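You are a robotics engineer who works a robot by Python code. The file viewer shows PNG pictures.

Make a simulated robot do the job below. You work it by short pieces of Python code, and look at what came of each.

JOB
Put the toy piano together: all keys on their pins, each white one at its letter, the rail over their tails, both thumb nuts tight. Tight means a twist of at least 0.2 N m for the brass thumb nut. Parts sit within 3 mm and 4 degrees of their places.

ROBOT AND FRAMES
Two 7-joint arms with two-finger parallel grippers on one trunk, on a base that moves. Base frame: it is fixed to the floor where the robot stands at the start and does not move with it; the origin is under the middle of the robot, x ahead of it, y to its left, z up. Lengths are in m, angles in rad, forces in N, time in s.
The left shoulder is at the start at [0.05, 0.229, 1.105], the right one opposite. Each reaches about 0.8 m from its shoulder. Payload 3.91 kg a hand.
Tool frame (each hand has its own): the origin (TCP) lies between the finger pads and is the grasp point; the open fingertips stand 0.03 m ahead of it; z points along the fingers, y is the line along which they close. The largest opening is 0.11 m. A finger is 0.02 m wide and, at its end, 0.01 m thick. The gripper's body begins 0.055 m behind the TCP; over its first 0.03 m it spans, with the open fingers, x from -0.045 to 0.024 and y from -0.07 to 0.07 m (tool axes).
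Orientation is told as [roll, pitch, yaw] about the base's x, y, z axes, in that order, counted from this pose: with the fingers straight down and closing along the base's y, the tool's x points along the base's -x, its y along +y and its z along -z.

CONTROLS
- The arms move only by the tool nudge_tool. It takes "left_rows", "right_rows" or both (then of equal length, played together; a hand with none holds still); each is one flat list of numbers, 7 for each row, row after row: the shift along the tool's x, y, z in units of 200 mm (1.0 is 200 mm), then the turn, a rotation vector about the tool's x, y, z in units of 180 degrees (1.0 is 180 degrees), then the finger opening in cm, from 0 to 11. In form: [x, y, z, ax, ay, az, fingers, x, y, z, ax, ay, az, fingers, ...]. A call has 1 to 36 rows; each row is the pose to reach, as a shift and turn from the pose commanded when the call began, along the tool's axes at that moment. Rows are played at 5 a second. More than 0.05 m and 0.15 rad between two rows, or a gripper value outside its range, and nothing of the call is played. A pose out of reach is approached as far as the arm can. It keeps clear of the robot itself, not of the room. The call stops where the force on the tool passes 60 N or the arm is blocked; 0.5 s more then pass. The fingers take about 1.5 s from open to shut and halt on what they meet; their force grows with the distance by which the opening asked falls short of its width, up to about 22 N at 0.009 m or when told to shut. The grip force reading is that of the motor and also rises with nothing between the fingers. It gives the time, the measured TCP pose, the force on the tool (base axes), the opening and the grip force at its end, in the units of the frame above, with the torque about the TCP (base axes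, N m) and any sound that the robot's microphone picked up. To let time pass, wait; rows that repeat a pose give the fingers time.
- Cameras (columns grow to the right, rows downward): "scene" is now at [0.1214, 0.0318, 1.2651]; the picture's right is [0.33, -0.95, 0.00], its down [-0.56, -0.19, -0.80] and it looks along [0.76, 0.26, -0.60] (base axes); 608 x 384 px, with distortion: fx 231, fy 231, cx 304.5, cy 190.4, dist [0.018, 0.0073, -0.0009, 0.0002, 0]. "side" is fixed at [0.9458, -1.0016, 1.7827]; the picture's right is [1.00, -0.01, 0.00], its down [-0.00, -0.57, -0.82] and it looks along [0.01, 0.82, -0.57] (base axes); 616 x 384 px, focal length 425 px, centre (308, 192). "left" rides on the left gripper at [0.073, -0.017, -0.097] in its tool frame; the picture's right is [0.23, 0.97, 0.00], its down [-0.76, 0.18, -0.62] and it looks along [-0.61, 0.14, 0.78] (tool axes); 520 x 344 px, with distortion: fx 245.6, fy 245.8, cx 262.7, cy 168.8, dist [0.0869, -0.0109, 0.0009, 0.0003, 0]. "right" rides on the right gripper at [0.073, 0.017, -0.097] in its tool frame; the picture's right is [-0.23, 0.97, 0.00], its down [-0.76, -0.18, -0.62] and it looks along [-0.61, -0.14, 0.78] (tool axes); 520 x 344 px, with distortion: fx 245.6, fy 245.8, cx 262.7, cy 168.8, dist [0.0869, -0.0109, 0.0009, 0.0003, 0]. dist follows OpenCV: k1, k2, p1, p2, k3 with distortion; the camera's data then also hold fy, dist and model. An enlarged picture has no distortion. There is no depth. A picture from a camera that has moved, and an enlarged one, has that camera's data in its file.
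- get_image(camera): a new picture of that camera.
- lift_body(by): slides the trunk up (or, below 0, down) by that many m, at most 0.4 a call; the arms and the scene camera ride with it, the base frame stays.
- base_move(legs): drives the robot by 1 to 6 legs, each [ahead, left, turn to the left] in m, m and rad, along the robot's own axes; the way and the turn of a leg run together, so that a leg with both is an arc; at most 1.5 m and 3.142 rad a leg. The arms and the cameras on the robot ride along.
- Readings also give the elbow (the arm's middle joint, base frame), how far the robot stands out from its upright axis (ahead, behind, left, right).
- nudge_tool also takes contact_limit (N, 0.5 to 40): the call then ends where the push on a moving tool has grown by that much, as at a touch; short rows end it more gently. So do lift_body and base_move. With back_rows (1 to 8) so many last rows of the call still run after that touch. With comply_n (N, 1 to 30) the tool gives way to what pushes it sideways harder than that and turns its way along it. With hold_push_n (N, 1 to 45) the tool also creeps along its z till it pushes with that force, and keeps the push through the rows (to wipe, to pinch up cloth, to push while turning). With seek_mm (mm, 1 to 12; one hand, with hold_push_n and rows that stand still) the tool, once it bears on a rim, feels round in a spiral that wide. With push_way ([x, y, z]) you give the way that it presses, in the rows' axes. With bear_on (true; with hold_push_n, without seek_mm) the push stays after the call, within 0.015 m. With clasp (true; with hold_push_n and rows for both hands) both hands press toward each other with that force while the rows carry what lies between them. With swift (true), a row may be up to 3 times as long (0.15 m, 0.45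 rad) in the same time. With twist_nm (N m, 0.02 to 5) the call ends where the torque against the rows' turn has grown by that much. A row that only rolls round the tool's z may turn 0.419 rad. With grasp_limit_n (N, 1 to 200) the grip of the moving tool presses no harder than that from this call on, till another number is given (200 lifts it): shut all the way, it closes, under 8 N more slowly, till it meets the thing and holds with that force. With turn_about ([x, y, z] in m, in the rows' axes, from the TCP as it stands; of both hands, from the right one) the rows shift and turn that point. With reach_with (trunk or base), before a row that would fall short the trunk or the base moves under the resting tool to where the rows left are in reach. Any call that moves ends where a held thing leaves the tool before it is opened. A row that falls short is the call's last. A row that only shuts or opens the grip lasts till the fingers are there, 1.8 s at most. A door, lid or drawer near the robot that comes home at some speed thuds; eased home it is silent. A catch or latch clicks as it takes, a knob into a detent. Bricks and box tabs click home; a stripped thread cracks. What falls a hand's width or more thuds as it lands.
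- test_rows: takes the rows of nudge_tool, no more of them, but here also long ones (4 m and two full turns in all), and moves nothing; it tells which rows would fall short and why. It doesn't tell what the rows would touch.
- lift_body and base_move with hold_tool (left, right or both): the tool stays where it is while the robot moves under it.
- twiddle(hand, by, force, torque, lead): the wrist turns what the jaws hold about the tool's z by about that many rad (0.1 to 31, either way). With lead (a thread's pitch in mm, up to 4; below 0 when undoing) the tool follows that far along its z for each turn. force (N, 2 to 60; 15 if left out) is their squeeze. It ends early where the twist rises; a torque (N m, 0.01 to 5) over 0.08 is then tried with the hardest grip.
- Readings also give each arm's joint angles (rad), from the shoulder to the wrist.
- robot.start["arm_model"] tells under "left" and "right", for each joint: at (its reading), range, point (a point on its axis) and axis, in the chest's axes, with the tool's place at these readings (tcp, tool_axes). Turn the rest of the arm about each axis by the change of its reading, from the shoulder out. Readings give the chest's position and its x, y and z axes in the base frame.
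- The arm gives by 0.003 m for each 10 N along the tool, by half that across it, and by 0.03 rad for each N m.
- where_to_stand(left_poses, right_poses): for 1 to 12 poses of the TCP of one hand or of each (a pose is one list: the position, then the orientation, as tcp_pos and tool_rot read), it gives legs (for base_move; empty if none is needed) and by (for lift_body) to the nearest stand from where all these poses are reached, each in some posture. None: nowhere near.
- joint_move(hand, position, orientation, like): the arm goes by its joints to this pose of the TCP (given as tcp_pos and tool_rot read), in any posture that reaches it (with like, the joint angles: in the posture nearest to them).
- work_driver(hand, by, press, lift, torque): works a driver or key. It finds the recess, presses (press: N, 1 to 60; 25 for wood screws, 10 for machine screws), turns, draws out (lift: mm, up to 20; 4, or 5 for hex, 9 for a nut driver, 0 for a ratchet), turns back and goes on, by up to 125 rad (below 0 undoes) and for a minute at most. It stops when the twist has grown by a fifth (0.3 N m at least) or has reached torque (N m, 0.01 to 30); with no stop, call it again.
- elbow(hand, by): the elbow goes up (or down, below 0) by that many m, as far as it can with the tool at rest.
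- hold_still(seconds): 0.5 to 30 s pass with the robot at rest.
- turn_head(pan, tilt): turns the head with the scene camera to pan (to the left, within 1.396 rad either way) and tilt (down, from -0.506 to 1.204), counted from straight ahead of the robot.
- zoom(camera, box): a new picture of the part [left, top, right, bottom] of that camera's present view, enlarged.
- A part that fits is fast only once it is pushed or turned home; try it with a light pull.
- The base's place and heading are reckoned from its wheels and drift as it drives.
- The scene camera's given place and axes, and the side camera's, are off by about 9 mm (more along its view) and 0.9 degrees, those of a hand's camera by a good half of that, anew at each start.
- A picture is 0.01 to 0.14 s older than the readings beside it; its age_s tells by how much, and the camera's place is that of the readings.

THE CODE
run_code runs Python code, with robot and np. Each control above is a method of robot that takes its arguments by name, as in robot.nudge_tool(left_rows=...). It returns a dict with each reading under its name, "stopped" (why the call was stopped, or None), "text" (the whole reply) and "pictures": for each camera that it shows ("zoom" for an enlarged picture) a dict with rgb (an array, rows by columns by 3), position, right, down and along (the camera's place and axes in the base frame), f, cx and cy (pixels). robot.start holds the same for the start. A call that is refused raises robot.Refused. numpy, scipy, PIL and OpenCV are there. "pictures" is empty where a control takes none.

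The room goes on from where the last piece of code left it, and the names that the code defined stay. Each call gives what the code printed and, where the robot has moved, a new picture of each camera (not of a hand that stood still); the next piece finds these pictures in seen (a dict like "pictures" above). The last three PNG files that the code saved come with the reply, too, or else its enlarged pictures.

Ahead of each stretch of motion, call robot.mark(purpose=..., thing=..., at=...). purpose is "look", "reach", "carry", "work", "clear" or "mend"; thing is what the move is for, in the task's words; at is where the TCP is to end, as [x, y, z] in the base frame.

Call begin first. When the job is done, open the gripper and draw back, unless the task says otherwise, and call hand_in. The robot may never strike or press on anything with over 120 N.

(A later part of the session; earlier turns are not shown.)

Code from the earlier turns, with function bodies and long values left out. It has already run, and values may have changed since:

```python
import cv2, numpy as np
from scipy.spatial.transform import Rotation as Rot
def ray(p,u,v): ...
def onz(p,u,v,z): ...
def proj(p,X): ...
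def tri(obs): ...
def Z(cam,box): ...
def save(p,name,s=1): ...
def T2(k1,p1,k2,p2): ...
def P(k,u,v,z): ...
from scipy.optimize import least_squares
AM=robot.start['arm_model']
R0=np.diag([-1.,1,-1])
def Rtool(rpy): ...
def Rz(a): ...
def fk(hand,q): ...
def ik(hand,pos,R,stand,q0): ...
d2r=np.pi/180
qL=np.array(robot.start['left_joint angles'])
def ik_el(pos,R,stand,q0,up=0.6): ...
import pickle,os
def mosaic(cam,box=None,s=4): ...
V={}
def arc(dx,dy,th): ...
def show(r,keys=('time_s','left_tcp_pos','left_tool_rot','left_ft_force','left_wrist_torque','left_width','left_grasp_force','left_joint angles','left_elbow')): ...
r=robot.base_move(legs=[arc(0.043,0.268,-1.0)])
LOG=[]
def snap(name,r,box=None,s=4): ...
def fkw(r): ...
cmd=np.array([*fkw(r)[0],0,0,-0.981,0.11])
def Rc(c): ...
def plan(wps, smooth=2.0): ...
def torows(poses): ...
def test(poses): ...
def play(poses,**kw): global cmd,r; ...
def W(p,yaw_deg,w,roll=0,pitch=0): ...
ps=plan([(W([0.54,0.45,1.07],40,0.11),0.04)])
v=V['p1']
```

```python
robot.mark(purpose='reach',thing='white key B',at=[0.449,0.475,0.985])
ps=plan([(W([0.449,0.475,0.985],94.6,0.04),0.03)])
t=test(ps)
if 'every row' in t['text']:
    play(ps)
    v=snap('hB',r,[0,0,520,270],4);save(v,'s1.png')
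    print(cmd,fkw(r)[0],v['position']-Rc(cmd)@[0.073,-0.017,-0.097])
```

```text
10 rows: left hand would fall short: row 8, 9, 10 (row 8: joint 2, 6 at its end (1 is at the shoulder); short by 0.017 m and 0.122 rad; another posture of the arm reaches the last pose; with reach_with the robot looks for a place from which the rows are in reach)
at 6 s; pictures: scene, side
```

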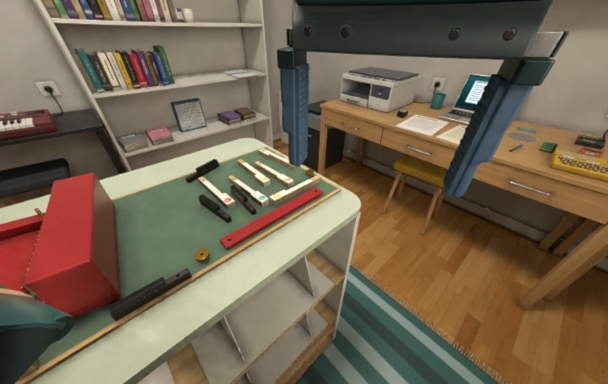

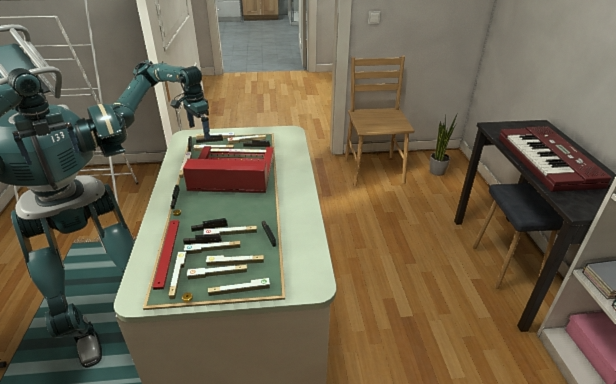

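```python
def swivel(pts):
    s,e,w=pts[1],pts[3],pts[5];n=(w-s)/np.linalg.norm(w-s)
    up=np.array([0,0,1.])-n*n[2];up/=np.linalg.norm(up);lf=np.cross(up,n)
    return np.arctan2((e-s)@lf,(e-s)@up)
RG=np.array(AM['left']['range'])
def ik_sw(pos,R,stand,q0,sw):
    Rb=Rz(stand[2]);c=np.array([stand[0],stand[1],stand[3]])
    pl=Rb.T@(np.array(pos)-c);Rl=Rb.T@R
    def f(q):
        p,Rq,pts=fk('left',q)
        return np.r_[(p-pl)*10,Rot.from_matrix(Rl.T@Rq).as_rotvec()*2,swivel(pts)-sw]
    s=least_squares(f,q0,method='lm',max_nfev=300)
    return s.x,np.linalg.norm(s.fun)
qn=np.array(r['left_joint angles']);print(swivel(fk('left',qn)[2])/d2r, swivel(fk('left',qL)[2])/d2r)
for zt in (1.105,1.19):
  for name,(p,y) in dict(Bhov=([0.449,0.475,0.985],95),B=([0.449,0.475,0.915],95),A=([0.53,0.73,0.915],185),k7=([0.43,0.65,0.93],100),Cb=([0.68,0.70,0.915],195)).items():
    print(zt,name);q=qn.copy()
    for sw in (85,70,55,40,25,10,-5,-20,-40):
        q,e=ik_sw(p,Rtool([0,0,y*d2r]),(0.0432,0.264,-0.981,zt),q,sw*d2r)
        m=np.minimum(q-RG[:,0],RG[:,1]-q)
        print('  ',sw,np.round(q,2),round(e,3),'margin',round(m.min(),2),m.argmin()+1)
```

```text
87.01504568825587 67.88390121533256
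1.105 Bhov
   85 [ 1.37  2.81 -1.25  2.48 -1.26  1.58 -0.8 ] 0.0 margin -0.25 2
   70 [ 1.13  2.89 -1.28  2.48 -1.17  1.34 -0.89] 0.0 margin -0.32 2
   55 [ 0.89  2.95 -1.32  2.48 -1.06  1.12 -1.01] 0.0 margin -0.39 2
   40 [ 0.65  3.01 -1.38  2.48 -0.89  0.91 -1.17] 0.0 margin -0.44 2
   25 [ 0.41  3.04 -1.44  2.48 -0.65  0.73 -1.42] 0.0 margin -0.48 2
   10 [ 0.16  3.07 -1.52  2.48 -0.29  0.62 -1.78] 0.0 margin -0.5 2
   -5 [-0.08  3.07 -1.59  2.48  0.15  0.6  -2.22] 0.0 margin -0.5 2
   -20 [-0.33  3.06 -1.67  2.48  0.54  0.68 -2.62] 0.0 margin -0.49 2
   -40 [-0.65  3.01 -1.76  2.48  0.89  0.91 -2.97] 0.0 margin -0.44 2
1.105 B
   85 [ 1.48  2.79 -1.57  2.52 -1.55  1.49 -0.77] 0.0 margin -0.22 2
   70 [ 1.22  2.79 -1.57  2.52 -1.47  1.23 -0.79] 0.0 margin -0.22 2
   55 [ 0.96  2.79 -1.57  2.52 -1.39  0.99 -0.83] 0.0 margin -0.22 2
   40 [ 0.7   2.79 -1.57  2.52 -1.26  0.74 -0.91] 0.0 margin -0.22 2
   25 [ 0.44  2.79 -1.57  2.52 -1.05  0.51 -1.08] 0.0 margin -0.22 2
   10 [ 0.17  2.79 -1.57  2.52 -0.58  0.32 -1.51] 0.0 margin -0.22 2
   -5 [-0.09  2.79 -1.57  2.52  0.32  0.28 -2.38] 0.0 margin -0.22 2
   -20 [-0.35  2.79 -1.57  2.52  0.94  0.44 -2.96] 0.0 margin -0.22 2
   -40 [-0.7   2.79 -1.57  2.52  1.26  0.74 -3.24] 0.0 margin -0.23 7
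1.105 A
   85 [ 1.5   2.69 -1.61  1.54 -1.51  1.51 -0.08] 0.0 margin -0.13 2
   70 [ 1.31  2.68 -1.71  1.54 -1.32  1.33 -0.11] 0.0 margin -0.11 2
   55 [ 1.11  2.64 -1.81  1.54 -1.11  1.15 -0.18] 0.0 margin -0.08 2
   40 [ 0.91  2.59 -1.9   1.54 -0.87  1.   -0.3 ] 0.0 margin -0.03 2
   25 [ 0.71  2.53 -1.98  1.54 -0.58  0.88 -0.47] 0.0 margin 0.04 2
   10 [ 0.5   2.45 -2.05  1.54 -0.24  0.8  -0.7 ] 0.0 margin 0.11 2
   -5 [ 0.29  2.36 -2.09  1.54  0.12  0.79 -0.96] 0.0 margin 0.2 2
   -20 [ 0.06  2.27 -2.12  1.54  0.48  0.84 -1.2 ] 0.0 margin 0.29 2
   -40 [-0.28  2.15 -2.1   1.54  0.87  1.   -1.44] 0.0 margin 0.42 2
1.105 k7
   85 [ 1.47  3.05 -1.57  2.07 -1.49  1.52 -1.4 ] 0.0 margin -0.49 2
   70 [ 1.25  3.04 -1.69  2.07 -1.36  1.29 -1.43] 0.0 margin -0.48 2
   55 [ 1.03  3.   -1.8   2.07 -1.2   1.07 -1.5 ] 0.0 margin -0.44 2
   40 [ 0.81  2.94 -1.9   2.08 -1.    0.87 -1.63] 0.0 margin -0.37 2
   25 [ 0.6   2.86 -1.99  2.08 -0.72  0.69 -1.84] 0.0 margin -0.29 2
   10 [ 0.39  2.76 -2.06  2.08 -0.32  0.58 -2.17] 0.0 margin -0.19 2
   -5 [ 0.18  2.65 -2.11  2.08  0.17  0.56 -2.6 ] 0.0 margin -0.08 2
   -20 [-0.04  2.53 -2.13  2.08  0.6   0.65 -2.98] 0.0 margin 0.03 7
   -40 [-0.37  2.38 -2.11  2.08  1.    0.87 -3.28] 0.0 margin -0.28 7
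1.105 Cb
   85 [ 1.5   2.2  -1.59  1.06 -1.5   1.53  0.1 ] 0.0 margin 0.37 2
   70 [ 1.27  2.2  -1.63  1.06 -1.27  1.39  0.08] 0.0 margin 0.37 2
   55 [ 1.05  2.18 -1.68  1.06 -1.03  1.27  0.02] 0.0 margin 0.38 2
   40 [ 0.82  2.17 -1.72  1.06 -0.77  1.16 -0.07] 0.0 margin 0.4 2
   25 [ 0.59  2.15 -1.75  1.06 -0.5   1.08 -0.19] 0.0 margin 0.42 2
   10 [ 0.35  2.12 -1.77  1.06 -0.2   1.04 -0.33] 0.0 margin 0.44 2
   -5 [ 0.1   2.09 -1.78  1.06  0.1   1.03 -0.49] 0.0 margin 0.47 2
   -20 [-0.16  2.07 -1.78  1.06  0.4   1.07 -0.64] 0.0 margin 0.5 2
   -40 [-0.54  2.03 -1.75  1.06  0.78  1.16 -0.8 ] 0.0 margin 0.53 2
1.19 Bhov
   85 [ 1.51  2.78 -1.64  2.52 -1.61  1.47 -0.77] 0.0 margin -0.21 2
   70 [ 1.25  2.76 -1.64  2.52 -1.54  1.22 -0.76] 0.0 margin -0.2 2
   55 [ 0.98  2.75 -1.63  2.52 -1.46  0.97 -0.78] 0.0 margin -0.18 2
   40 [ 0.71  2.73 -1.62  2.52 -1.35  0.72 -0.84] 0.0 margin -0.17 2
   25 [ 0.45  2.73 -1.6   2.52 -1.17  0.48 -0.97] 0.0 margin -0.16 2
   10 [ 0.18  2.72 -1.58  2.52 -0.72  0.27 -1.38] 0.0 margin -0.15 2
   -5 [-0.09  2.72 -1.56  2.52  0.41  0.22 -2.46] 0.0 margin -0.15 2
   -20 [-0.36  2.72 -1.54  2.52  1.07  0.4  -3.08] 0.0 margin -0.16 2
   -40 [-0.72  2.74 -1.52  2.52  1.36  0.72 -3.3 ] 0.0 margin -0.3 7
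1.19 B
   85 [ 1.63  2.76 -1.96  2.46 -1.89  1.39 -0.76] 0.0 margin -0.19 2
   70 [ 1.38  2.66 -1.95  2.46 -1.84  1.15 -0.68] 0.0 margin -0.1 2
   55 [ 1.12  2.58 -1.92  2.46 -1.8   0.91 -0.61] 0.0 margin -0.01 2
   40 [ 0.84  2.5  -1.86  2.46 -1.77  0.66 -0.53] 0.0 margin 0.05 4
   25 [ 0.54  2.44 -1.76  2.46 -1.78  0.42 -0.43] 0.0 margin 0.05 4
   10 [ 0.22  2.41 -1.65  2.46 -1.95  0.18 -0.18] 0.0 margin 0.05 4
   -5 [-0.11  2.4  -1.53  2.46 -0.93 -0.1  -1.11] 0.0 margin 0.05 4
   -20 [-0.44  2.43 -1.41  2.46 -1.34 -0.34 -0.62] 0.0 margin 0.05 4
   -40 [-0.84  2.5  -1.28  2.46 -1.37 -0.66 -0.47] 0.0 margin 0.05 4
1.19 A
   85 [ 1.66  2.67 -1.79  1.5  -1.63  1.38 -0.09] 0.0 margin -0.11 2
   70 [ 1.46  2.63 -1.9   1.5  -1.44  1.2  -0.1 ] 0.0 margin -0.06 2
   55 [ 1.27  2.56 -1.99  1.5  -1.23  1.02 -0.14] 0.0 margin 0.0 2
   40 [ 1.08  2.48 -2.07  1.5  -0.99  0.86 -0.24] 0.0 margin 0.08 2
   25 [ 0.88  2.39 -2.14  1.5  -0.68  0.73 -0.41] 0.0 margin 0.17 2
   10 [ 0.67  2.29 -2.18  1.5  -0.29  0.64 -0.67] 0.0 margin 0.27 2
   -5 [ 0.44  2.19 -2.2   1.5   0.15  0.63 -0.97] 0.0 margin 0.37 3
   -20 [ 0.18  2.09 -2.17  1.5   0.56  0.69 -1.25] 0.0 margin 0.4 3
   -40 [-0.29  1.97 -2.01  1.5   0.99  0.86 -1.5 ] 0.0 margin 0.55 3
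1.19 k7
   85 [ 1.61  3.03 -1.79  2.05 -1.7   1.4  -1.39] 0.0 margin -0.47 2
   70 [ 1.39  2.97 -1.9   2.05 -1.58  1.17 -1.37] 0.0 margin -0.41 2
   55 [ 1.18  2.89 -2.    2.05 -1.44  0.94 -1.39] 0.0 margin -0.33 2
   40 [ 0.98  2.79 -2.08  2.05 -1.26  0.72 -1.45] 0.0 margin -0.23 2
   25 [ 0.77  2.68 -2.14  2.05 -0.99  0.52 -1.62] 0.0 margin -0.11 2
   10 [ 0.56  2.55 -2.18  2.05 -0.5   0.36 -2.01] 0.0 margin 0.01 2
   -5 [ 0.34  2.43 -2.18  2.05  0.27  0.33 -2.69] 0.0 margin 0.14 2
   -20 [ 0.08  2.3  -2.15  2.05  0.86  0.46 -3.19] 0.0 margin -0.19 7
   -40 [-0.34  2.16 -2.    2.05  1.26  0.72 -3.46] 0.0 margin -0.45 7
1.19 Cb
   85 [ 1.73  2.18 -1.86  1.02 -1.57  1.39  0.09] 0.0 margin 0.38 2
   70 [ 1.52  2.14 -1.91  1.02 -1.34  1.27  0.07] 0.0 margin 0.42 2
   55 [ 1.3   2.1  -1.95  1.02 -1.09  1.14  0.03] 0.0 margin 0.47 2
   40 [ 1.06  2.05 -1.97  1.02 -0.83  1.04 -0.06] 0.0 margin 0.51 2
   25 [ 0.8   2.   -1.96  1.02 -0.54  0.96 -0.18] 0.0 margin 0.56 2
   10 [ 0.5   1.96 -1.93  1.02 -0.22  0.91 -0.33] 0.0 margin 0.61 2
   -5 [ 0.17  1.92 -1.85  1.02  0.11  0.9  -0.49] 0.0 margin 0.65 2
   -20 [-0.2   1.89 -1.72  1.02  0.43  0.94 -0.65] 0.0 margin 0.67 2
   -40 [-0.74  1.88 -1.52  1.02  0.83  1.04 -0.81] 0.0 margin 0.41 1
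at 6 s; pictures: none, as the robot has not moved
```

```python
def wrap(a): return (a+np.pi)%(2*np.pi)-np.pi
# closed-form IK (zero pose: arm hanging), used only for planning
def ik_an(pos,psi,stand,sw):
    Rb=Rz(stand[2]);c=np.array([stand[0],stand[1],stand[3]])
    Rl=Rb.T@Rtool([0,0,psi]);w=Rb.T@(np.array(pos)+[0,0,0.19]-c);s=np.array([0.05,0.229,0])
    L1=np.hypot(.31,.02);L2=np.hypot(.30,.02);d=np.linalg.norm(w-s)
    if d>0.6095: return []
    n=(w-s)/d;up=np.array([0,0,1.])-n*n[2];up/=np.linalg.norm(up);lf=np.cross(up,n)
    a=(L1**2-L2**2+d*d)/(2*d);hh=np.sqrt(L1**2-a*a);m=np.cos(sw)*up+np.sin(sw)*lf
    e=s+a*n+hh*m
    bend=np.pi-np.arccos((L1**2+L2**2-d*d)/(2*L1*L2));q4=bend+np.arctan(.02/.31)+np.arctan(.02/.30)
    ax=np.cross(e-s,w-e);ax/=np.linalg.norm(ax)
    u=Rot.from_rotvec(-ax*np.arctan(.02/.31)).apply((e-s)/L1)
    R3=np.stack([np.cross(-ax,-u),-ax,-u],1)
    out=[]
    for br in (0,1):
        q2=np.arcsin(u[1]);q1=np.arctan2(u[0],-u[2])
        if br: q2=np.pi-q2;q1=wrap(q1+np.pi)
        R2=Rot.from_rotvec([0,-q1,0]).as_matrix()@Rot.from_rotvec([q2,0,0]).as_matrix()
        M=R2.T@R3;q3=S3*np.arctan2(M[1,0],M[0,0])
        R4=R3@Rot.from_rotvec([0,-q4,0]).as_matrix();Mw=R4.T@Rl@R0.T
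        a5,a6,a7=Rot.from_matrix(Mw).as_euler('ZYZ')
        for fl in (0,1):
            b=(a5,a6,a7) if not fl else (wrap(a5+np.pi),-a6,wrap(a7+np.pi))
            out.append((br,np.array([q1,q2,q3,q4,S5*b[0],S6*b[1],S7*b[2]]),Rb@e+c))
    return out
m=AM['left'];sg=[]
for i in range(7):
    q=np.zeros(7);q[i]=0.1;sg.append(Rot.from_matrix(fk('left',q)[1]@fk('left',np.zeros(7))[1].T).as_rotvec()*10)
print(np.round(sg,2),fk('left',np.zeros(7)))
S3,S5,S6,S7=np.sign(sg[2][2]),np.sign(sg[4][2]),np.sign(sg[5][1]),np.sign(sg[6][2])
for o in ik_an([0.5405,0.451,1.0706],0.698,(0.0432,0.264,-0.981,1.105),87*d2r): print(o)
print(qn)
```

```text
[[-0. -1. -0.]
 [ 1. -0. -0.]
 [ 0.  0.  1.]
 [-0. -1. -0.]
 [-0. -0.  1.]
 [-0. -1. -0.]
 [ 0. -0.  1.]] (array([ 0.0501,  0.229 , -0.8   ]), array([[-1.    ,  0.0001, -0.    ],
       [ 0.0001,  1.    ,  0.0001],
       [ 0.    ,  0.0001, -1.    ]]), array([[ 0.05  ,  0.1646,  0.    ],
       [ 0.05  ,  0.229 ,  0.    ],
       [ 0.05  ,  0.229 , -0.093 ],
       [ 0.07  ,  0.2289, -0.31  ],
       [ 0.0501,  0.2289, -0.406 ],
       [ 0.05  ,  0.229 , -0.61  ],
       [ 0.0501,  0.229 , -0.665 ]]))
(0, array([-1.9369,  0.6786,  2.207 ,  2.1121,  2.0247, -1.7487,  1.4606]), array([0.3157, 0.6409, 1.1989]))
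(0, array([-1.9369,  0.6786,  2.207 ,  2.1121, -1.1169,  1.7487, -1.681 ]), array([0.3157, 0.6409, 1.1989]))
(1, array([ 1.2047,  2.463 , -0.9346,  2.1121,  2.0247, -1.7487,  1.4606]), array([0.3157, 0.6409, 1.1989]))
(1, array([ 1.2047,  2.463 , -0.9346,  2.1121, -1.1169,  1.7487, -1.681 ]), array([0.3157, 0.6409, 1.1989]))
[ 1.204  2.466 -0.932  2.112 -1.11   1.752 -1.682]
at 6 s; pictures: none, as the robot has not moved
```

```python
def ivs(pos,stand,br,mg=0.05):
    ok=[]
    for sw in range(-180,180,5):
        good=False
        for b,q,e in ik_an(pos,0,stand,sw*d2r):
            if b==br and q[5]>0 and np.all(np.minimum(q-RG[:,0],RG[:,1]-q)[:6]>mg) and e[2]>1.0: good=True
        ok.append(good)
    s='';i=0;sws=list(range(-180,180,5))
    while i<len(ok):
        if ok[i]:
            j=i
            while j+1<len(ok) and ok[j+1]: j+=1
            s+=f'[{sws[i]},{sws[j]}]';i=j
        i+=1
    return s
TG=dict(B=[0.449,0.475,0.915],Bh=[0.449,0.475,0.97],k7=[0.43,0.65,0.93],k6=[0.52,0.70,0.93],A=[0.53,0.73,0.915],Db=[0.55,0.62,0.915],Cb=[0.68,0.70,0.915],k5=[0.72,0.66,0.93],k4=[0.46,0.26,0.93],E2=[0.55,0.46,0.94],C1=[0.76,0.45,0.94],st1=[0.52,0.40,0.95],st2=[0.78,0.39,0.95],nut1=[0.47,0.16,0.915],rail=[0.51,-0.03,0.915],Eb=[0.55,-0.14,0.915],nut2=[0.60,-0.21,0.915],G=[0.65,0,0.915],F=[0.72,-0.18,0.915],k3=[0.79,0.04,0.93])
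for stand in [(0.0432,0.264,-0.981,1.105),(0.0432,0.264,-0.981,1.24),(0.03,0.33,-0.5,1.13),(0.055,0.04,-0.85,1.13)]:
    print(stand,stand[:2]+(Rz(stand[2])@[0.05,0.229,0])[:2])
    for k,p in TG.items(): print('  ',k,'| lo',ivs(p,stand,0),'| hi',ivs(p,stand,1))
```

```text
(0.0432, 0.264, -0.981, 1.105) [0.2613 0.3498]
   B | lo  | hi 
   Bh | lo  | hi 
   k7 | lo [-110,-35] | hi [-70,-25]
   k6 | lo [-115,-35] | hi [-70,5]
   A | lo [-120,-40] | hi [-70,20]
   Db | lo [-115,-25] | hi [-65,5]
   Cb | lo [-135,-25][125,135] | hi [-65,135]
   k5 | lo [-135,-15][120,135] | hi [-65,135]
   k4 | lo  | hi 
   E2 | lo [-110,-10] | hi [60,110]
   C1 | lo [-120,15][105,120] | hi [-35,120]
   st1 | lo [-110,-10] | hi [55,110]
   st2 | lo [-120,30][100,120] | hi [-20,110]
   nut1 | lo [75,110] | hi [35,80]
   rail | lo [50,120] | hi 
   Eb | lo [-150,-140][-40,-40][40,150] | hi 
   nut2 | lo  | hi 
   G | lo [-130,-35][50,130] | hi [45,50]
   F | lo  | hi 
   k3 | lo  | hi 
(0.0432, 0.264, -0.981, 1.24) [0.2613 0.3498]
   B | lo [-130,-10][110,130] | hi [-45,-5][5,55]
   Bh | lo  | hi 
   k7 | lo [-130,-40][110,130] | hi [-60,15]
   k6 | lo [-140,-35][115,140] | hi [-55,45]
   A | lo [-155,-40][110,155] | hi [-55,55]
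   Db | lo [-140,-20][110,140] | hi [-50,65]
   Cb | lo [-160,-20][100,160] | hi [-40,160]
   k5 | lo [-160,-10][95,160] | hi [-35,160]
   k4 | lo [-55,-45][85,125] | hi [15,80]
   E2 | lo [-125,0][105,125] | hi [-30,100]
   C1 | lo [-160,30][85,160] | hi [-30,130]
   st1 | lo [-125,5][105,125] | hi [-10,110]
   st2 | lo [-160,-5][80,160] | hi [-20,75]
   nut1 | lo [65,130] | hi [30,55]
   rail | lo [-150,-150][45,150] | hi 
   Eb | lo [-160,-125][-55,-40][40,160] | hi 
   nut2 | lo  | hi 
   G | lo [-160,-40][45,160] | hi 
   F | lo  | hi 
   k3 | lo  | hi 
(0.03, 0.33, -0.5, 1.13) [0.1837 0.507 ]
   B | lo [85,115] | hi [30,85]
   Bh | lo [90,110] | hi [35,90]
   k7 | lo [-110,0][110,110] | hi [25,110]
   k6 | lo [-115,10][105,115] | hi [10,115]
   A | lo [-120,10][105,120] | hi [0,120]
   Db | lo [-115,5][95,115] | hi [15,105]
   Cb | lo [-135,-10][75,135] | hi [-10,75]
   k5 | lo [-145,-20][65,145] | hi [-5,65]
   k4 | lo [45,115] | hi 
   E2 | lo [-45,-35][75,115] | hi [30,80]
   C1 | lo [-160,-35][50,160] | hi 
   st1 | lo [65,110] | hi [40,75]
   st2 | lo [-160,-35][40,160] | hi 
   nut1 | lo [35,120] | hi 
   rail | lo  | hi 
   Eb | lo  | hi 
   nut2 | lo  | hi 
   G | lo  | hi 
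   F | lo  | hi 
   k3 | lo  | hi 
(0.055, 0.04, -0.85, 1.13) [0.26   0.1536]
   B | lo [-115,-30] | hi [-65,0]
   Bh | lo [-110,-30] | hi [-70,-25]
   k7 | lo [-100,-70] | hi [-80,-75][-15,30]
   k6 | lo  | hi [-160,-60][20,160]
   A | lo  | hi 
   Db | lo [-145,-45][130,145] | hi [-70,145]
   Cb | lo  | hi 
   k5 | lo  | hi 
   k4 | lo  | hi 
   E2 | lo [-115,-20] | hi [-65,70][110,115]
   C1 | lo [-160,10][105,160] | hi [-50,135]
   st1 | lo [-110,-15] | hi 
   st2 | lo [-145,25][105,145] | hi [-45,125]
   nut1 | lo  | hi 
   rail | lo [70,115] | hi [35,75]
   Eb | lo [55,120] | hi [50,60]
   nut2 | lo [45,130] | hi 
   G | lo [-120,-110][-70,-30][70,120] | hi [25,75]
   F | lo [-160,-35][45,160] | hi 
   k3 | lo [-135,-25][60,135] | hi [10,60]
at 6 s; pictures: none, as the robot has not moved
```

```python
from scipy import ndimage as ndi
def blob(v,u,vv,rad,kind):
    im=v['rgb'];R=int(rad*2+3);x0,y0=int(round(u))-R,int(round(vv))-R
    if x0<0 or y0<0 or x0+2*R+1>im.shape[1] or y0+2*R+1>im.shape[0]: return None
    c=cv2.resize(im[y0:y0+2*R+1,x0:x0+2*R+1].astype(np.float32),None,fx=4,fy=4,interpolation=cv2.INTER_CUBIC)
    yy,xx=np.mgrid[:c.shape[0],:c.shape[1]];rr=np.hypot((xx+.5)/4-.5-(u-x0),(yy+.5)/4-.5-(vv-y0))
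    if kind=='h':
        g=c.sum(2);lo=np.percentile(g[rr<rad*.8],15);hi=np.percentile(g[(rr>rad*1.05)&(rr<rad*1.5)],50)
        m=g<(lo+hi)/2
    else:
        g=(c.max(2)-c.min(2))/(c.max(2)+10);hi=np.percentile(g[rr<rad*.8],85);lo=np.percentile(g[rr<rad*1.2],10)
        m=ndi.binary_opening(ndi.binary_fill_holes(g>(lo+hi)/2),iterations=3)
    lab,n=ndi.label(m)
    if n==0: return None
    ids=lab[(rr<rad*.6)&(lab>0)]
    if len(ids)==0: return None
    m=ndi.binary_fill_holes(lab==np.bincount(ids).argmax())
    if rr[m].max()>rad*1.7: return None
    return np.array([x0+(xx[m].mean()+.5)/4-.5,y0+(yy[m].mean()+.5)/4-.5])
OBS={'side0':dict(Ah=(394,89),Cbh=(761,96),k6h=(393,118),k5h=(677,137),Dbh=(565,156),Bh=(280,311),k4h=(228,494),n1=(252,550),r1=(234,619),r2=(145,977),k1h=(373,636),k2h=(328,715),Cah=(696,647),Gh=(595,738),Eah=(735,824),Dah=(632,883),Fh=(482,1015),Ebh=(227,1020),n2=(315,1056),k3h=(781,625),Ad=(575,82),Cbd=(579,114),Dbd=(376,157),Bd=(320,205),Cad=(442,669),Gd=(329,764),Ead=(461,831),Dad=(348,911),Ebd=(279,812),Fd=(775,969)),
'scene0':dict(Ah=(130,331),Cbh=(556,109),k6h=(204,341),k5h=(576,162),Dbh=(519,232),Bh=(646,492),k7h=(97,391),k4h=(1100,583),n1=(1243,576),Ad=(346,201),Cbd=(432,209),Dbd=(313,364),Bd=(386,426),s1=(726,332)),
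'left0':dict(r1=(609,319),r2=(68,258),n1=(723,336),n2=(21,382),k4h=(823,318),Bh=(1199,365),k7h=(1690,417),k6h=(1626,474),Ah=(1692,478),Dbh=(1413,605),k1h=(570,433),Ebh=(27,327),Cad=(520,481),s1=(1168,501)),
'left1':dict(k4h=(490,268),n1=(437,387),r1=(348,473),r2=(59,769),k1h=(425,604),k2h=(324,659),Cah=(602,784),Gh=(462,805),k3h=(668,805),Cad=(436,681),Gd=(285,707),Ebd=(221,723),Dad=(206,821),Ead=(317,815)),
'p1':dict(Dbh=(1143,729),k5h=(1028,849),k6h=(1554,660),k7h=(1696,611),Ah=(1606,717),Bd=(1477,331),Dbd=(1482,540),Cbd=(1221,818),Ad=(1298,872),s1=(999,93))}
def size_of(n): return 0.008 if n.endswith('d') else (0.0034 if n[0] in 'nr' else 0.0024)
def refine_obs(name,d):
    v=V[name];out={}
    for n,uv in d.items():
        if n[0]=='s': out[n]=np.array(uv,float);continue
        X=onz(v,*uv,0.891);dep=(X-v['position'])@v['along']
        b=blob(v,*uv,size_of(n)*v['f']/dep,'d' if n.endswith('d') else 'h')
        if b is None or np.linalg.norm(b-uv)>2.5: print(name,n,'kept',None if b is None else b-uv);b=np.array(uv,float)
        out[n]=b
    return out
OB={k:refine_obs(k,d) for k,d in OBS.items()}
save(V['scene0']['rgb'][:,1200:],'s1.png');save(V['scene1'],'s2.png')
```

```text
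side0 k6h kept None
at 6 s; pictures: s1.png, s2.png
```

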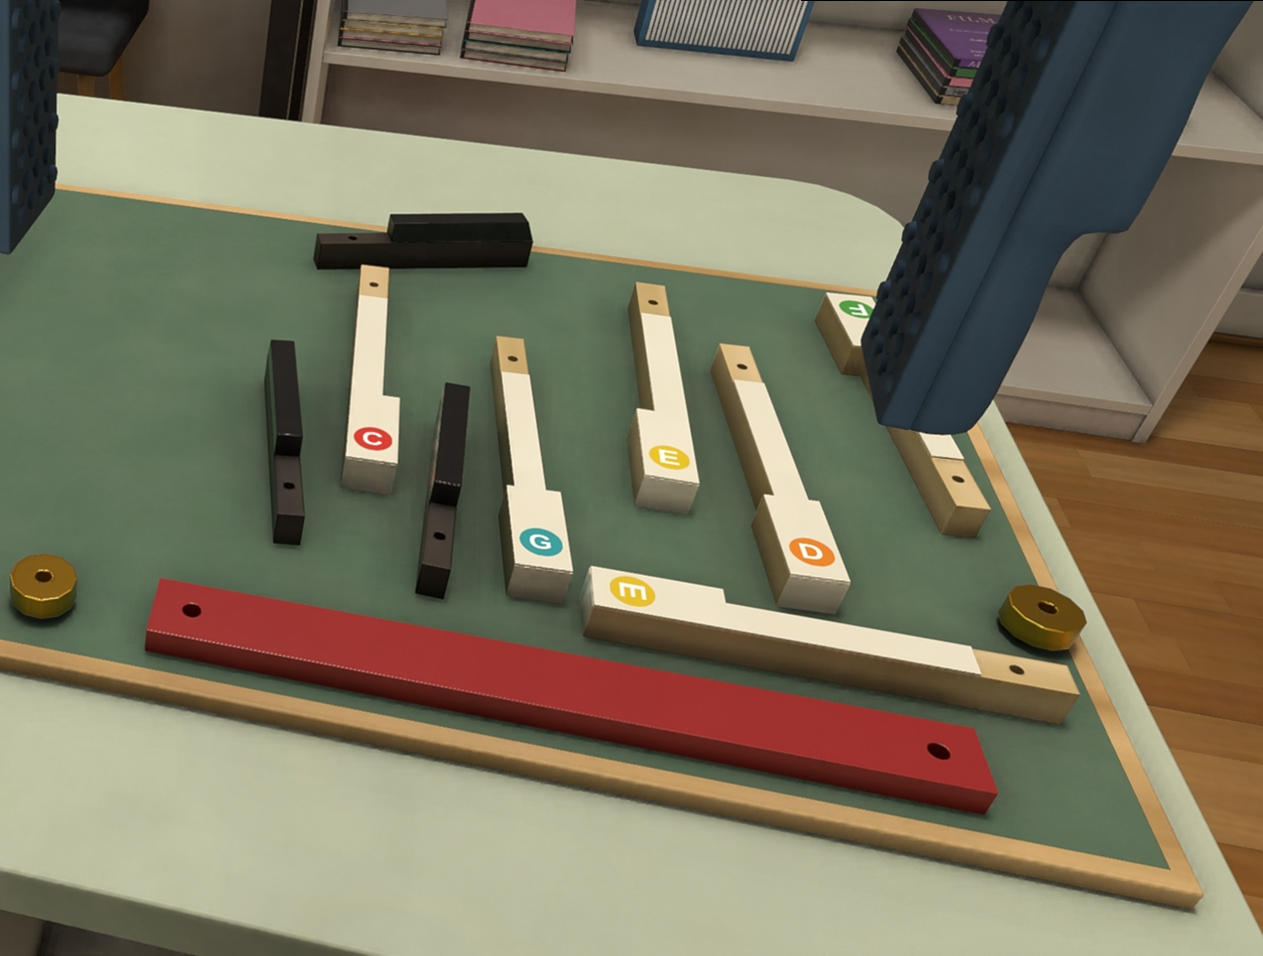

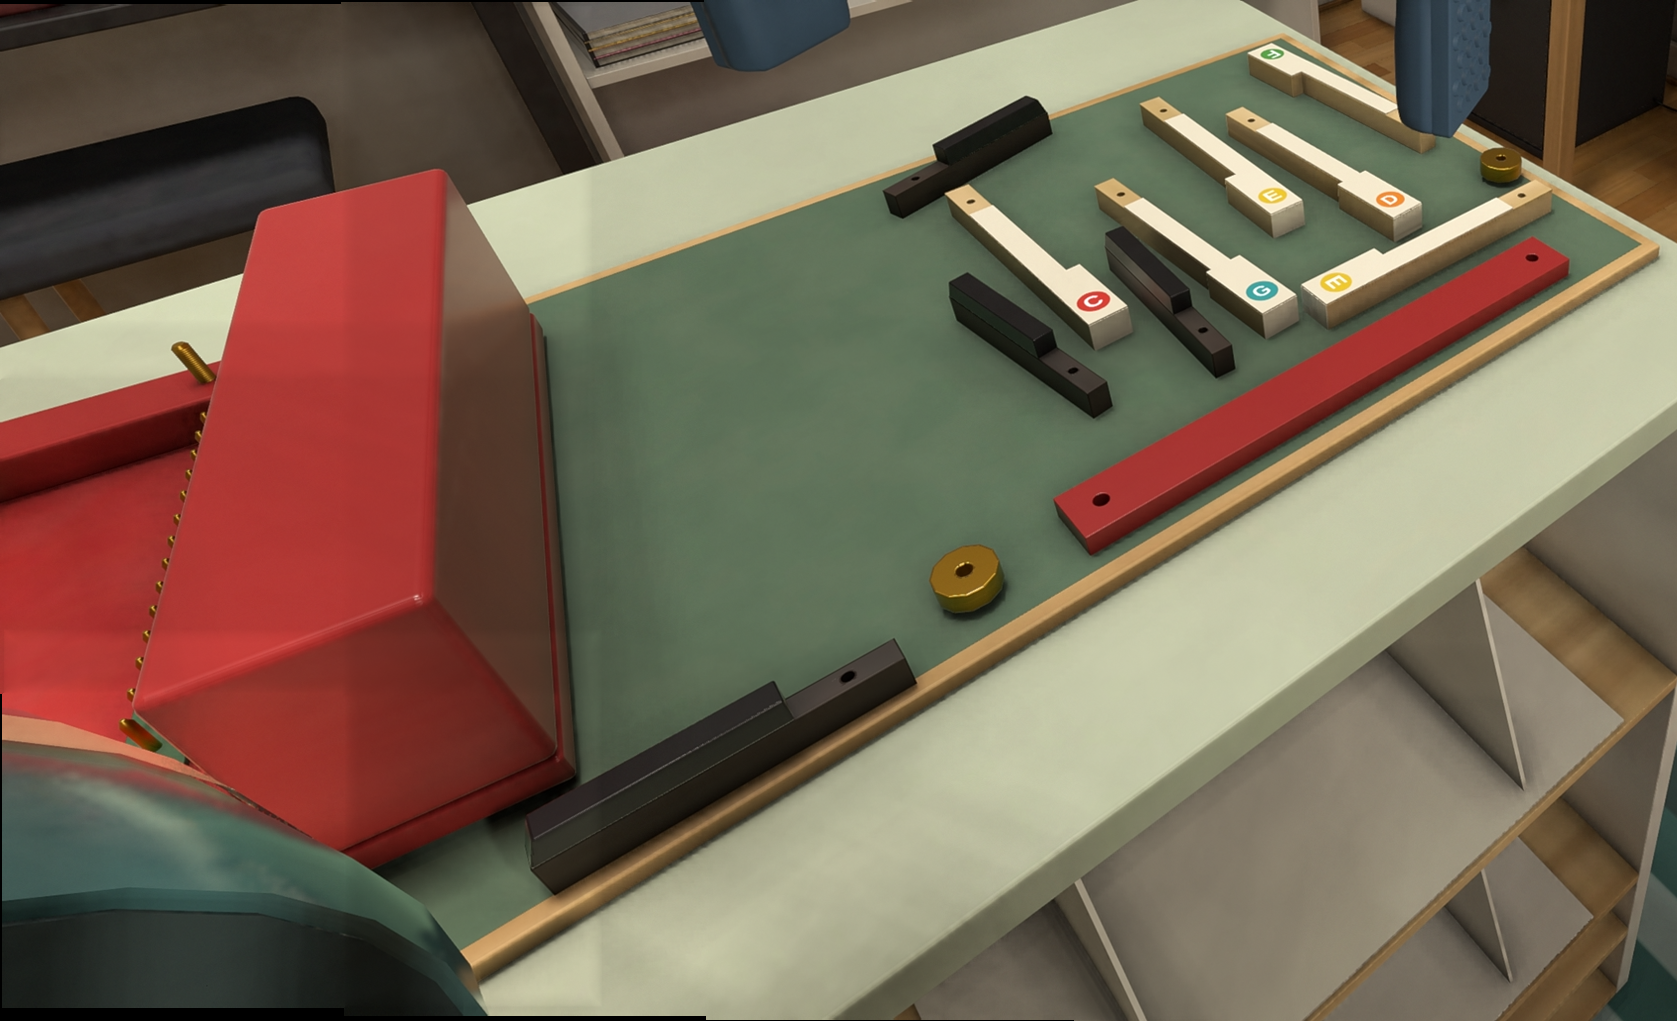

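```python
OB['scene0'].update(refine_obs('scene0',{k:(u+1200,v_) for k,(u,v_) in dict(r1=(191,610),r2=(938,751),k1h=(289,486),k2h=(439,536),k3h=(352,238),Cah=(374,285),Gh=(513,359),Eah=(653,302),Dah=(742,367),Fh=(958,479),Ebh=(1016,670),n2=(1047,607),Cad=(373,438),Gd=(540,541),Ead=(669,457),Dad=(812,551),Ebd=(632,591)).items()}))
OB['scene1']=refine_obs('scene1',dict(k4h=(848,677),n1=(964,570),r1=(1101,500),r2=(1532,258),k1h=(1073,371),k2h=(1202,330),k3h=(915,178),Cah=(971,202),Gh=(1120,195),Eah=(1163,111),Dah=(1251,121),Ebh=(1521,196),n2=(1500,158),Cad=(1093,301),Gd=(1262,291),Ead=(1273,195),Dad=(1390,199),Ebd=(1336,283),Fd=(1272,54)))
del OB['side0']['k6h']
def camR(v):
    M=np.stack([v['right'],v['down'],v['along']],1);U,_,Vt=np.linalg.svd(M);return U@Vt
def rv(x): return Rot.from_rotvec(x).as_matrix()
def pj(c,Rm,v,X):
    q=(np.atleast_2d(X)-c)@Rm
    return np.stack([v['f']*q[:,0]/q[:,2]+v['cx'],v['f']*q[:,1]/q[:,2]+v['cy']],1)
# nominal camera in the left tool frame
RCT=camR(dict(right=[0.2265,0.974,0],down=[-0.7624,0.1774,-0.6223],along=[-0.6061,0.1409,0.7828]));PCT=np.array([0.073,-0.017,-0.097])
for k in ('left1','p1'):
    rr=V[k]['r'];Rt=Rtool(rr['left_tool_rot']);print(k,Rt.T@(V[k]['position']-rr['left_tcp_pos']),Rot.from_matrix((Rt@RCT).T@camR(V[k])).as_rotvec(),Rot.from_matrix((fkw(rr)[1]@RCT).T@camR(V[k])).as_rotvec(),Rot.from_matrix((Rc(V[k]['cmd'])@RCT).T@camR(V[k])).as_rotvec())
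EP={'side0':-1,'scene0':0,'left0':0,'left1':1,'scene1':1,'p1':1}
FING=[((635,114),(0.0095,-0.0555,0.03)),((634,233),(-0.0095,-0.0555,0.03)),((1390,277),(0.0095,0.0555,0.03)),((1333,375),(-0.0095,0.0555,0.03))]
class Par:
    def __init__(s): s.n=0;s.ix={};s.x0=[];s.sg=[];s.mu=[]
    def add(s,k,val,sig,mu=None):
        val=np.atleast_1d(np.array(val,float));s.ix[k]=slice(s.n,s.n+len(val));s.n+=len(val)
        s.x0+=list(val);s.sg+=list(np.broadcast_to(sig,val.shape));s.mu+=list(val if mu is None else np.broadcast_to(mu,val.shape))
    def solve(s,fun,**kw):
        x0=np.array(s.x0);sg=np.array(s.sg);mu=np.array(s.mu)
        def f(x): return np.r_[fun({k:x[i] for k,i in s.ix.items()}),(x-mu)/sg]
        o=least_squares(f,x0,x_scale=np.minimum(sg,0.002),**kw);s.x0=list(o.x);s.o=o
        C=np.linalg.pinv(o.jac.T@o.jac);sd=np.sqrt(np.abs(np.diag(C)))
        s.sd={k:sd[i] for k,i in s.ix.items()};s.val={k:o.x[i] for k,i in s.ix.items()};return s.val
def zkey(n): return 'zd' if n.endswith('d') else 'zh' if n.endswith('h') else 'z'+n[0]
def viewpose(k,p):
    v=V[k];Rm=camR(v);c=np.array(v['position'],float);cam=v['cam']
    if cam!='side':
        e=p['e_'+k];c=c+e[:3];Rm=rv(e[3:])@Rm
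    m=p['m_'+cam];c=c+Rm@m[:3];Rm=Rm@rv(m[3:])
    if EP[k]!=1 and cam!='side':
        b=p['b%d'%EP[k]];c=Rz(b[2])@c+[b[0],b[1],0];Rm=Rz(b[2])@Rm
    return c,Rm
def ba():
    global PB
    P=Par();names=sorted({n for d in OB.values() for n in d})
    for n in names:
        k=[k for k in OB if n in OB[k]][-1];P.add(n,onz(V[k],*OB[k][n],0.891)[:2],1.)
    for z,val in dict(zd=.891,zh=.891,zn=.888,zr=.885,zs=.93).items(): P.add(z,val,1.)
    P.add('m_side',np.zeros(6),[.009]*3+[.016]*3);P.add('m_scene',np.zeros(6),[.009]*3+[.016]*3);P.add('m_left',np.zeros(6),[.005]*3+[.009]*3)
    for e in {e for e in EP.values() if e>=0 and e!=1}: P.add('b%d'%e,np.zeros(3),[.01,.01,.02])
    for k in OB:
        if V[k]['cam']!='side': P.add('e_'+k,np.zeros(6),[.0007]*3+[.0012]*3)
    def fun(p,det=False):
        out={}
        for k,d in OB.items():
            c,Rm=viewpose(k,p);X=np.array([[*p[n],p[zkey(n)][0]] for n in d])
            out[k]=(pj(c,Rm,V[k],X)-np.array(list(d.values())))/np.array([[2.0 if n[0]=='s' else 0.5] for n in d])
        m=p['m_left'];out['fing']=(pj(PCT+RCT@m[:3],RCT@rv(m[3:]),V['left0'],np.array([f[1] for f in FING]))-np.array([f[0] for f in FING]))/6
        if det: return out
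        return np.concatenate([o.ravel() for o in out.values()])
    PB=P.solve(fun)
    for k,o in fun(PB,True).items(): print(k,round(np.sqrt((o**2).mean()),2),round(abs(o).max(),2))
    for k in PB:
        if k[:2] in('m_','e_') or k[0] in 'bz': print(k,PB[k],P.sd[k])
    return P
P=ba()
print({k:np.round(v,4).tolist() for k,v in PB.items() if len(v)==2})
```

```text
scene1 Fd kept [-5.9448  0.2053]
left1 [ 0.0739 -0.0167 -0.0974] [-0.0021  0.0017  0.0009] [-0.0011 -0.001   0.0016] [-0.0007 -0.0003  0.0006]
p1 [ 0.0723 -0.0171 -0.0988] [-0.0014  0.0022 -0.0001] [-0.0023  0.001  -0.001 ] [0.0015 0.002  0.0012]
side0 0.1 0.26
scene0 0.18 0.93
left0 0.16 0.47
left1 0.09 0.22
p1 0.2 0.44
scene1 0.14 0.5
fing 0.38 0.72
zd [0.8859] [0.0019]
zh [0.8845] [0.0019]
zn [0.8815] [0.002]
zr [0.8794] [0.002]
zs [0.9251] [0.0021]
m_side [ 0.0097 -0.006   0.0055 -0.0052 -0.0073 -0.0109] [0.0052 0.0021 0.0053 0.0007 0.0026 0.0019]
m_scene [-0.0007  0.0008 -0.0055  0.0058  0.0024 -0.014 ] [0.0014 0.0012 0.0013 0.0011 0.0027 0.002 ]
m_left [-0.0024  0.0002 -0.0007  0.0024 -0.0014  0.0002] [0.0005 0.0005 0.001  0.0015 0.0022 0.0025]
b0 [ 0.0041 -0.0022  0.0159] [0.0013 0.0012 0.0012]
e_scene0 [ 0.0005 -0.0001 -0.0001 -0.     -0.0005 -0.0002] [0.0006 0.0006 0.0006 0.001  0.001  0.001 ]
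e_left0 [-0.0004  0.0001  0.0002  0.0006  0.     -0.0001] [0.0006 0.0006 0.0005 0.0009 0.001  0.001 ]
e_left1 [ 0.     -0.0002  0.0001 -0.0005  0.0001  0.0005] [0.0006 0.0006 0.0006 0.001  0.001  0.0009]
e_p1 [ 0.0001 -0.0003 -0.0003 -0.0006  0.0002 -0.0006] [0.0007 0.0006 0.0006 0.0011 0.001  0.001 ]
e_scene1 [-0.0002  0.0005  0.0001  0.0003  0.0003  0.0002] [0.0006 0.0006 0.0006 0.001  0.0009 0.001 ]
{'Ad': [0.5978, 0.7418], 'Ah': [0.4619, 0.7316], 'Bd': [0.4479, 0.5535], 'Bh': [0.4539, 0.4174], 'Cad': [0.6314, 0.0572], 'Cah': [0.7657, 0.0788], 'Cbd': [0.608, 0.6906], 'Cbh': [0.7401, 0.7235], 'Dad': [0.6212, -0.1226], 'Dah': [0.7555, -0.101], 'Dbd': [0.4719, 0.6234], 'Dbh': [0.6077, 0.6287], 'Ead': [0.6655, -0.0678], 'Eah': [0.8013, -0.0595], 'Ebd': [0.5708, -0.0544], 'Ebh': [0.5804, -0.1902], 'Fd': [0.8305, -0.1581], 'Fh': [0.6973, -0.1868], 'Gd': [0.5875, -0.0186], 'Gh': [0.7216, 0.0041], 'k1h': [0.5871, 0.0857], 'k2h': [0.5778, 0.0207], 'k3h': [0.8105, 0.098], 'k4h': [0.4732, 0.2158], 'k5h': [0.685, 0.6584], 'k6h': [0.4692, 0.6912], 'k7h': [0.4218, 0.6992], 'n1': [0.4996, 0.1658], 'n2': [0.625, -0.2093], 'r1': [0.5048, 0.1058], 'r2': [0.5326, -0.1598], 's1': [0.519, 0.4172]}
at 6 s; pictures: none, as the robot has not moved
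```

```python
def setpose(v,c,Rm):
    o=dict(v);o['position']=np.array(c);o['right'],o['down'],o['along']=Rm[:,0],Rm[:,1],Rm[:,2];return o
CV={k:setpose(V[k],*viewpose(k,PB)) for k in OB}
def T(*a): 
    X,e=tri([(CV[k],*uv) for k,uv in a]);return X,round(max(e)*1000,2)
print('white pins')
wp1=[(1158,513),(1093,549),(1033,584),(975,617),(921,649),(869,679),(819,707),(772,735),(726,761),(683,786)]
wsc=[(567,295),(602,271),(635,250),(666,229),(696,210),(725,191),(752,173),(777,155),(802,139),(825,122)]
Wp=[T(('p1',a),('scene0',b)) for a,b in zip(wp1,wsc)]
for w in Wp: print(w)
bp1=[(1058,429),(984,476),(877,544),(815,583),(757,620),(670,676),(618,709)]
bsc=[(648,303),(687,276),(741,238),(772,215),(802,194),(847,162),(874,142)]
Bp=[T(('p1',a),('scene0',b)) for a,b in zip(bp1,bsc)]
for w in Bp: print(w)
tp1=[(918,146),(875,182),(833,215),(793,247),(753,279),(713,311),(678,340),(643,366)]
tl1=[(1077,28),(1089,64),(1101,96),(1111,128),(1122,159),(1133,191),(1143,220),(1151,246)]
Tp=[T(('p1',a),('left1',b)) for a,b in zip(tp1,tl1)]
for w in Tp: print(w)
print('last tail',onz(CV['left1'],1224,459,Tp[3][0][2]))
print('stud2',T(('left1',(1270,517)),('scene1',(179,346))))
print('cheek near',T(('p1',(1354,567)),('scene0',(416,304))),T(('p1',(1268,608)),('scene0',(465,275))))
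print('cheek far',T(('side0',(833,164)),('scene0',(799,74))),T(('side0',(789,164)),('scene0',(771,91))))
print('box',T(('left1',(1003,68)),('scene0',(777,283))),T(('left1',(803,222)),('scene0',(911,317))),T(('left1',(1230,655)),('scene1',(260,212))))
def ortho(v,o,ax,ay,ex,ey,res=0.0002):
    xs=np.arange(ex[0],ex[1],res);ys=np.arange(ey[1],ey[0],-res)
    X=np.array(o)+xs[None,:,None]*np.array(ax)+ys[:,None,None]*np.array(ay)
    uv=proj(v,X.reshape(-1,3)).reshape(len(ys),len(xs),2).astype(np.float32)
    return cv2.remap(v['rgb'],uv[...,0],uv[...,1],cv2.INTER_CUBIC)
ims=[]
for n,k in [('Ca','scene0'),('Da','scene0'),('Ea','scene0'),('F','side0'),('G','scene0'),('Eb','scene0'),('B','scene0'),('A','side0')]:
    h=np.r_[PB[n+'h'],0];d=np.r_[PB[n+'d'],0];off={'C':-.0047,'D':0,'E':.0047,'F':-.005,'G':-.0017,'A':.0017,'B':.005}[n[0]]
    L=np.linalg.norm(d-h);ang=np.arctan2(*(d-h)[1::-1])+np.arcsin(off/L);print(n,L,ang/d2r)
    ay=np.array([np.cos(ang),np.sin(ang),0]);ax=np.array([ay[1],-ay[0],0])
    ims.append(ortho(CV[k],h+[0,0,PB['zd'][0]],ax,ay,(-.02,.02),(-.025,.16)))
save(np.hstack(ims),'s1.png')
```

```text
white pins
(array([0.5514, 0.5428, 0.8965]), 0.64)
(array([0.5748, 0.5411, 0.8975]), 0.52)
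(array([0.5984, 0.5407, 0.8969]), 0.65)
(array([0.6219, 0.5397, 0.8972]), 0.51)
(array([0.6459, 0.5396, 0.8963]), 0.66)
(array([0.6696, 0.5387, 0.8963]), 0.82)
(array([0.6929, 0.5376, 0.8965]), 0.71)
(array([0.7159, 0.5368, 0.8973]), 0.62)
(array([0.7399, 0.5362, 0.8969]), 0.47)
(array([0.7618, 0.5346, 0.8985]), 0.51)
(array([0.5602, 0.5008, 0.8963]), 0.35)
(array([0.5874, 0.4995, 0.8965]), 0.72)
(array([0.63  , 0.4984, 0.896 ]), 0.56)
(array([0.6559, 0.4972, 0.8967]), 0.4)
(array([0.6824, 0.4964, 0.8964]), 0.41)
(array([0.7252, 0.4953, 0.8963]), 0.37)
(array([0.7518, 0.494 , 0.8971]), 0.47)
(array([0.5433, 0.4173, 0.9018]), 0.26)
(array([0.5572, 0.4168, 0.9023]), 0.08)
(array([0.5706, 0.4162, 0.903 ]), 0.1)
(array([0.5843, 0.4157, 0.9027]), 0.03)
(array([0.5983, 0.4152, 0.9029]), 0.14)
(array([0.6128, 0.4146, 0.9033]), 0.09)
(array([0.6263, 0.4141, 0.9036]), 0.1)
(array([0.6395, 0.4134, 0.9033]), 0.22)
last tail [0.7631 0.4097 0.9027]
stud2 (array([0.7854, 0.4081, 0.9252]), 0.22)
cheek near (array([0.5101, 0.593 , 0.9042]), 0.48) (array([0.5392, 0.5914, 0.904 ]), 0.1)
cheek far (array([0.8057, 0.582 , 0.9048]), 0.25) (array([0.7749, 0.5806, 0.9057]), 0.13)
box (array([0.5046, 0.3705, 0.9692]), 0.62) (array([0.504 , 0.3072, 0.9686]), 0.18) (array([0.7986, 0.3601, 0.9708]), 0.22)
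Ca 0.13606022880547167 -172.82141163106752
Da 0.13601717952068254 -170.86990984657263
Ea 0.13605176564520677 -174.56117304143334
F 0.13617517866088438 10.05728073232534
G 0.13601557831611952 -171.10358685083386
Eb 0.1361238654369692 96.01396146240388
B 0.1362194706070203 94.62766354558919
A 0.13623599456518085 5.021807253330058
at 6 s; pictures: s1.png
```

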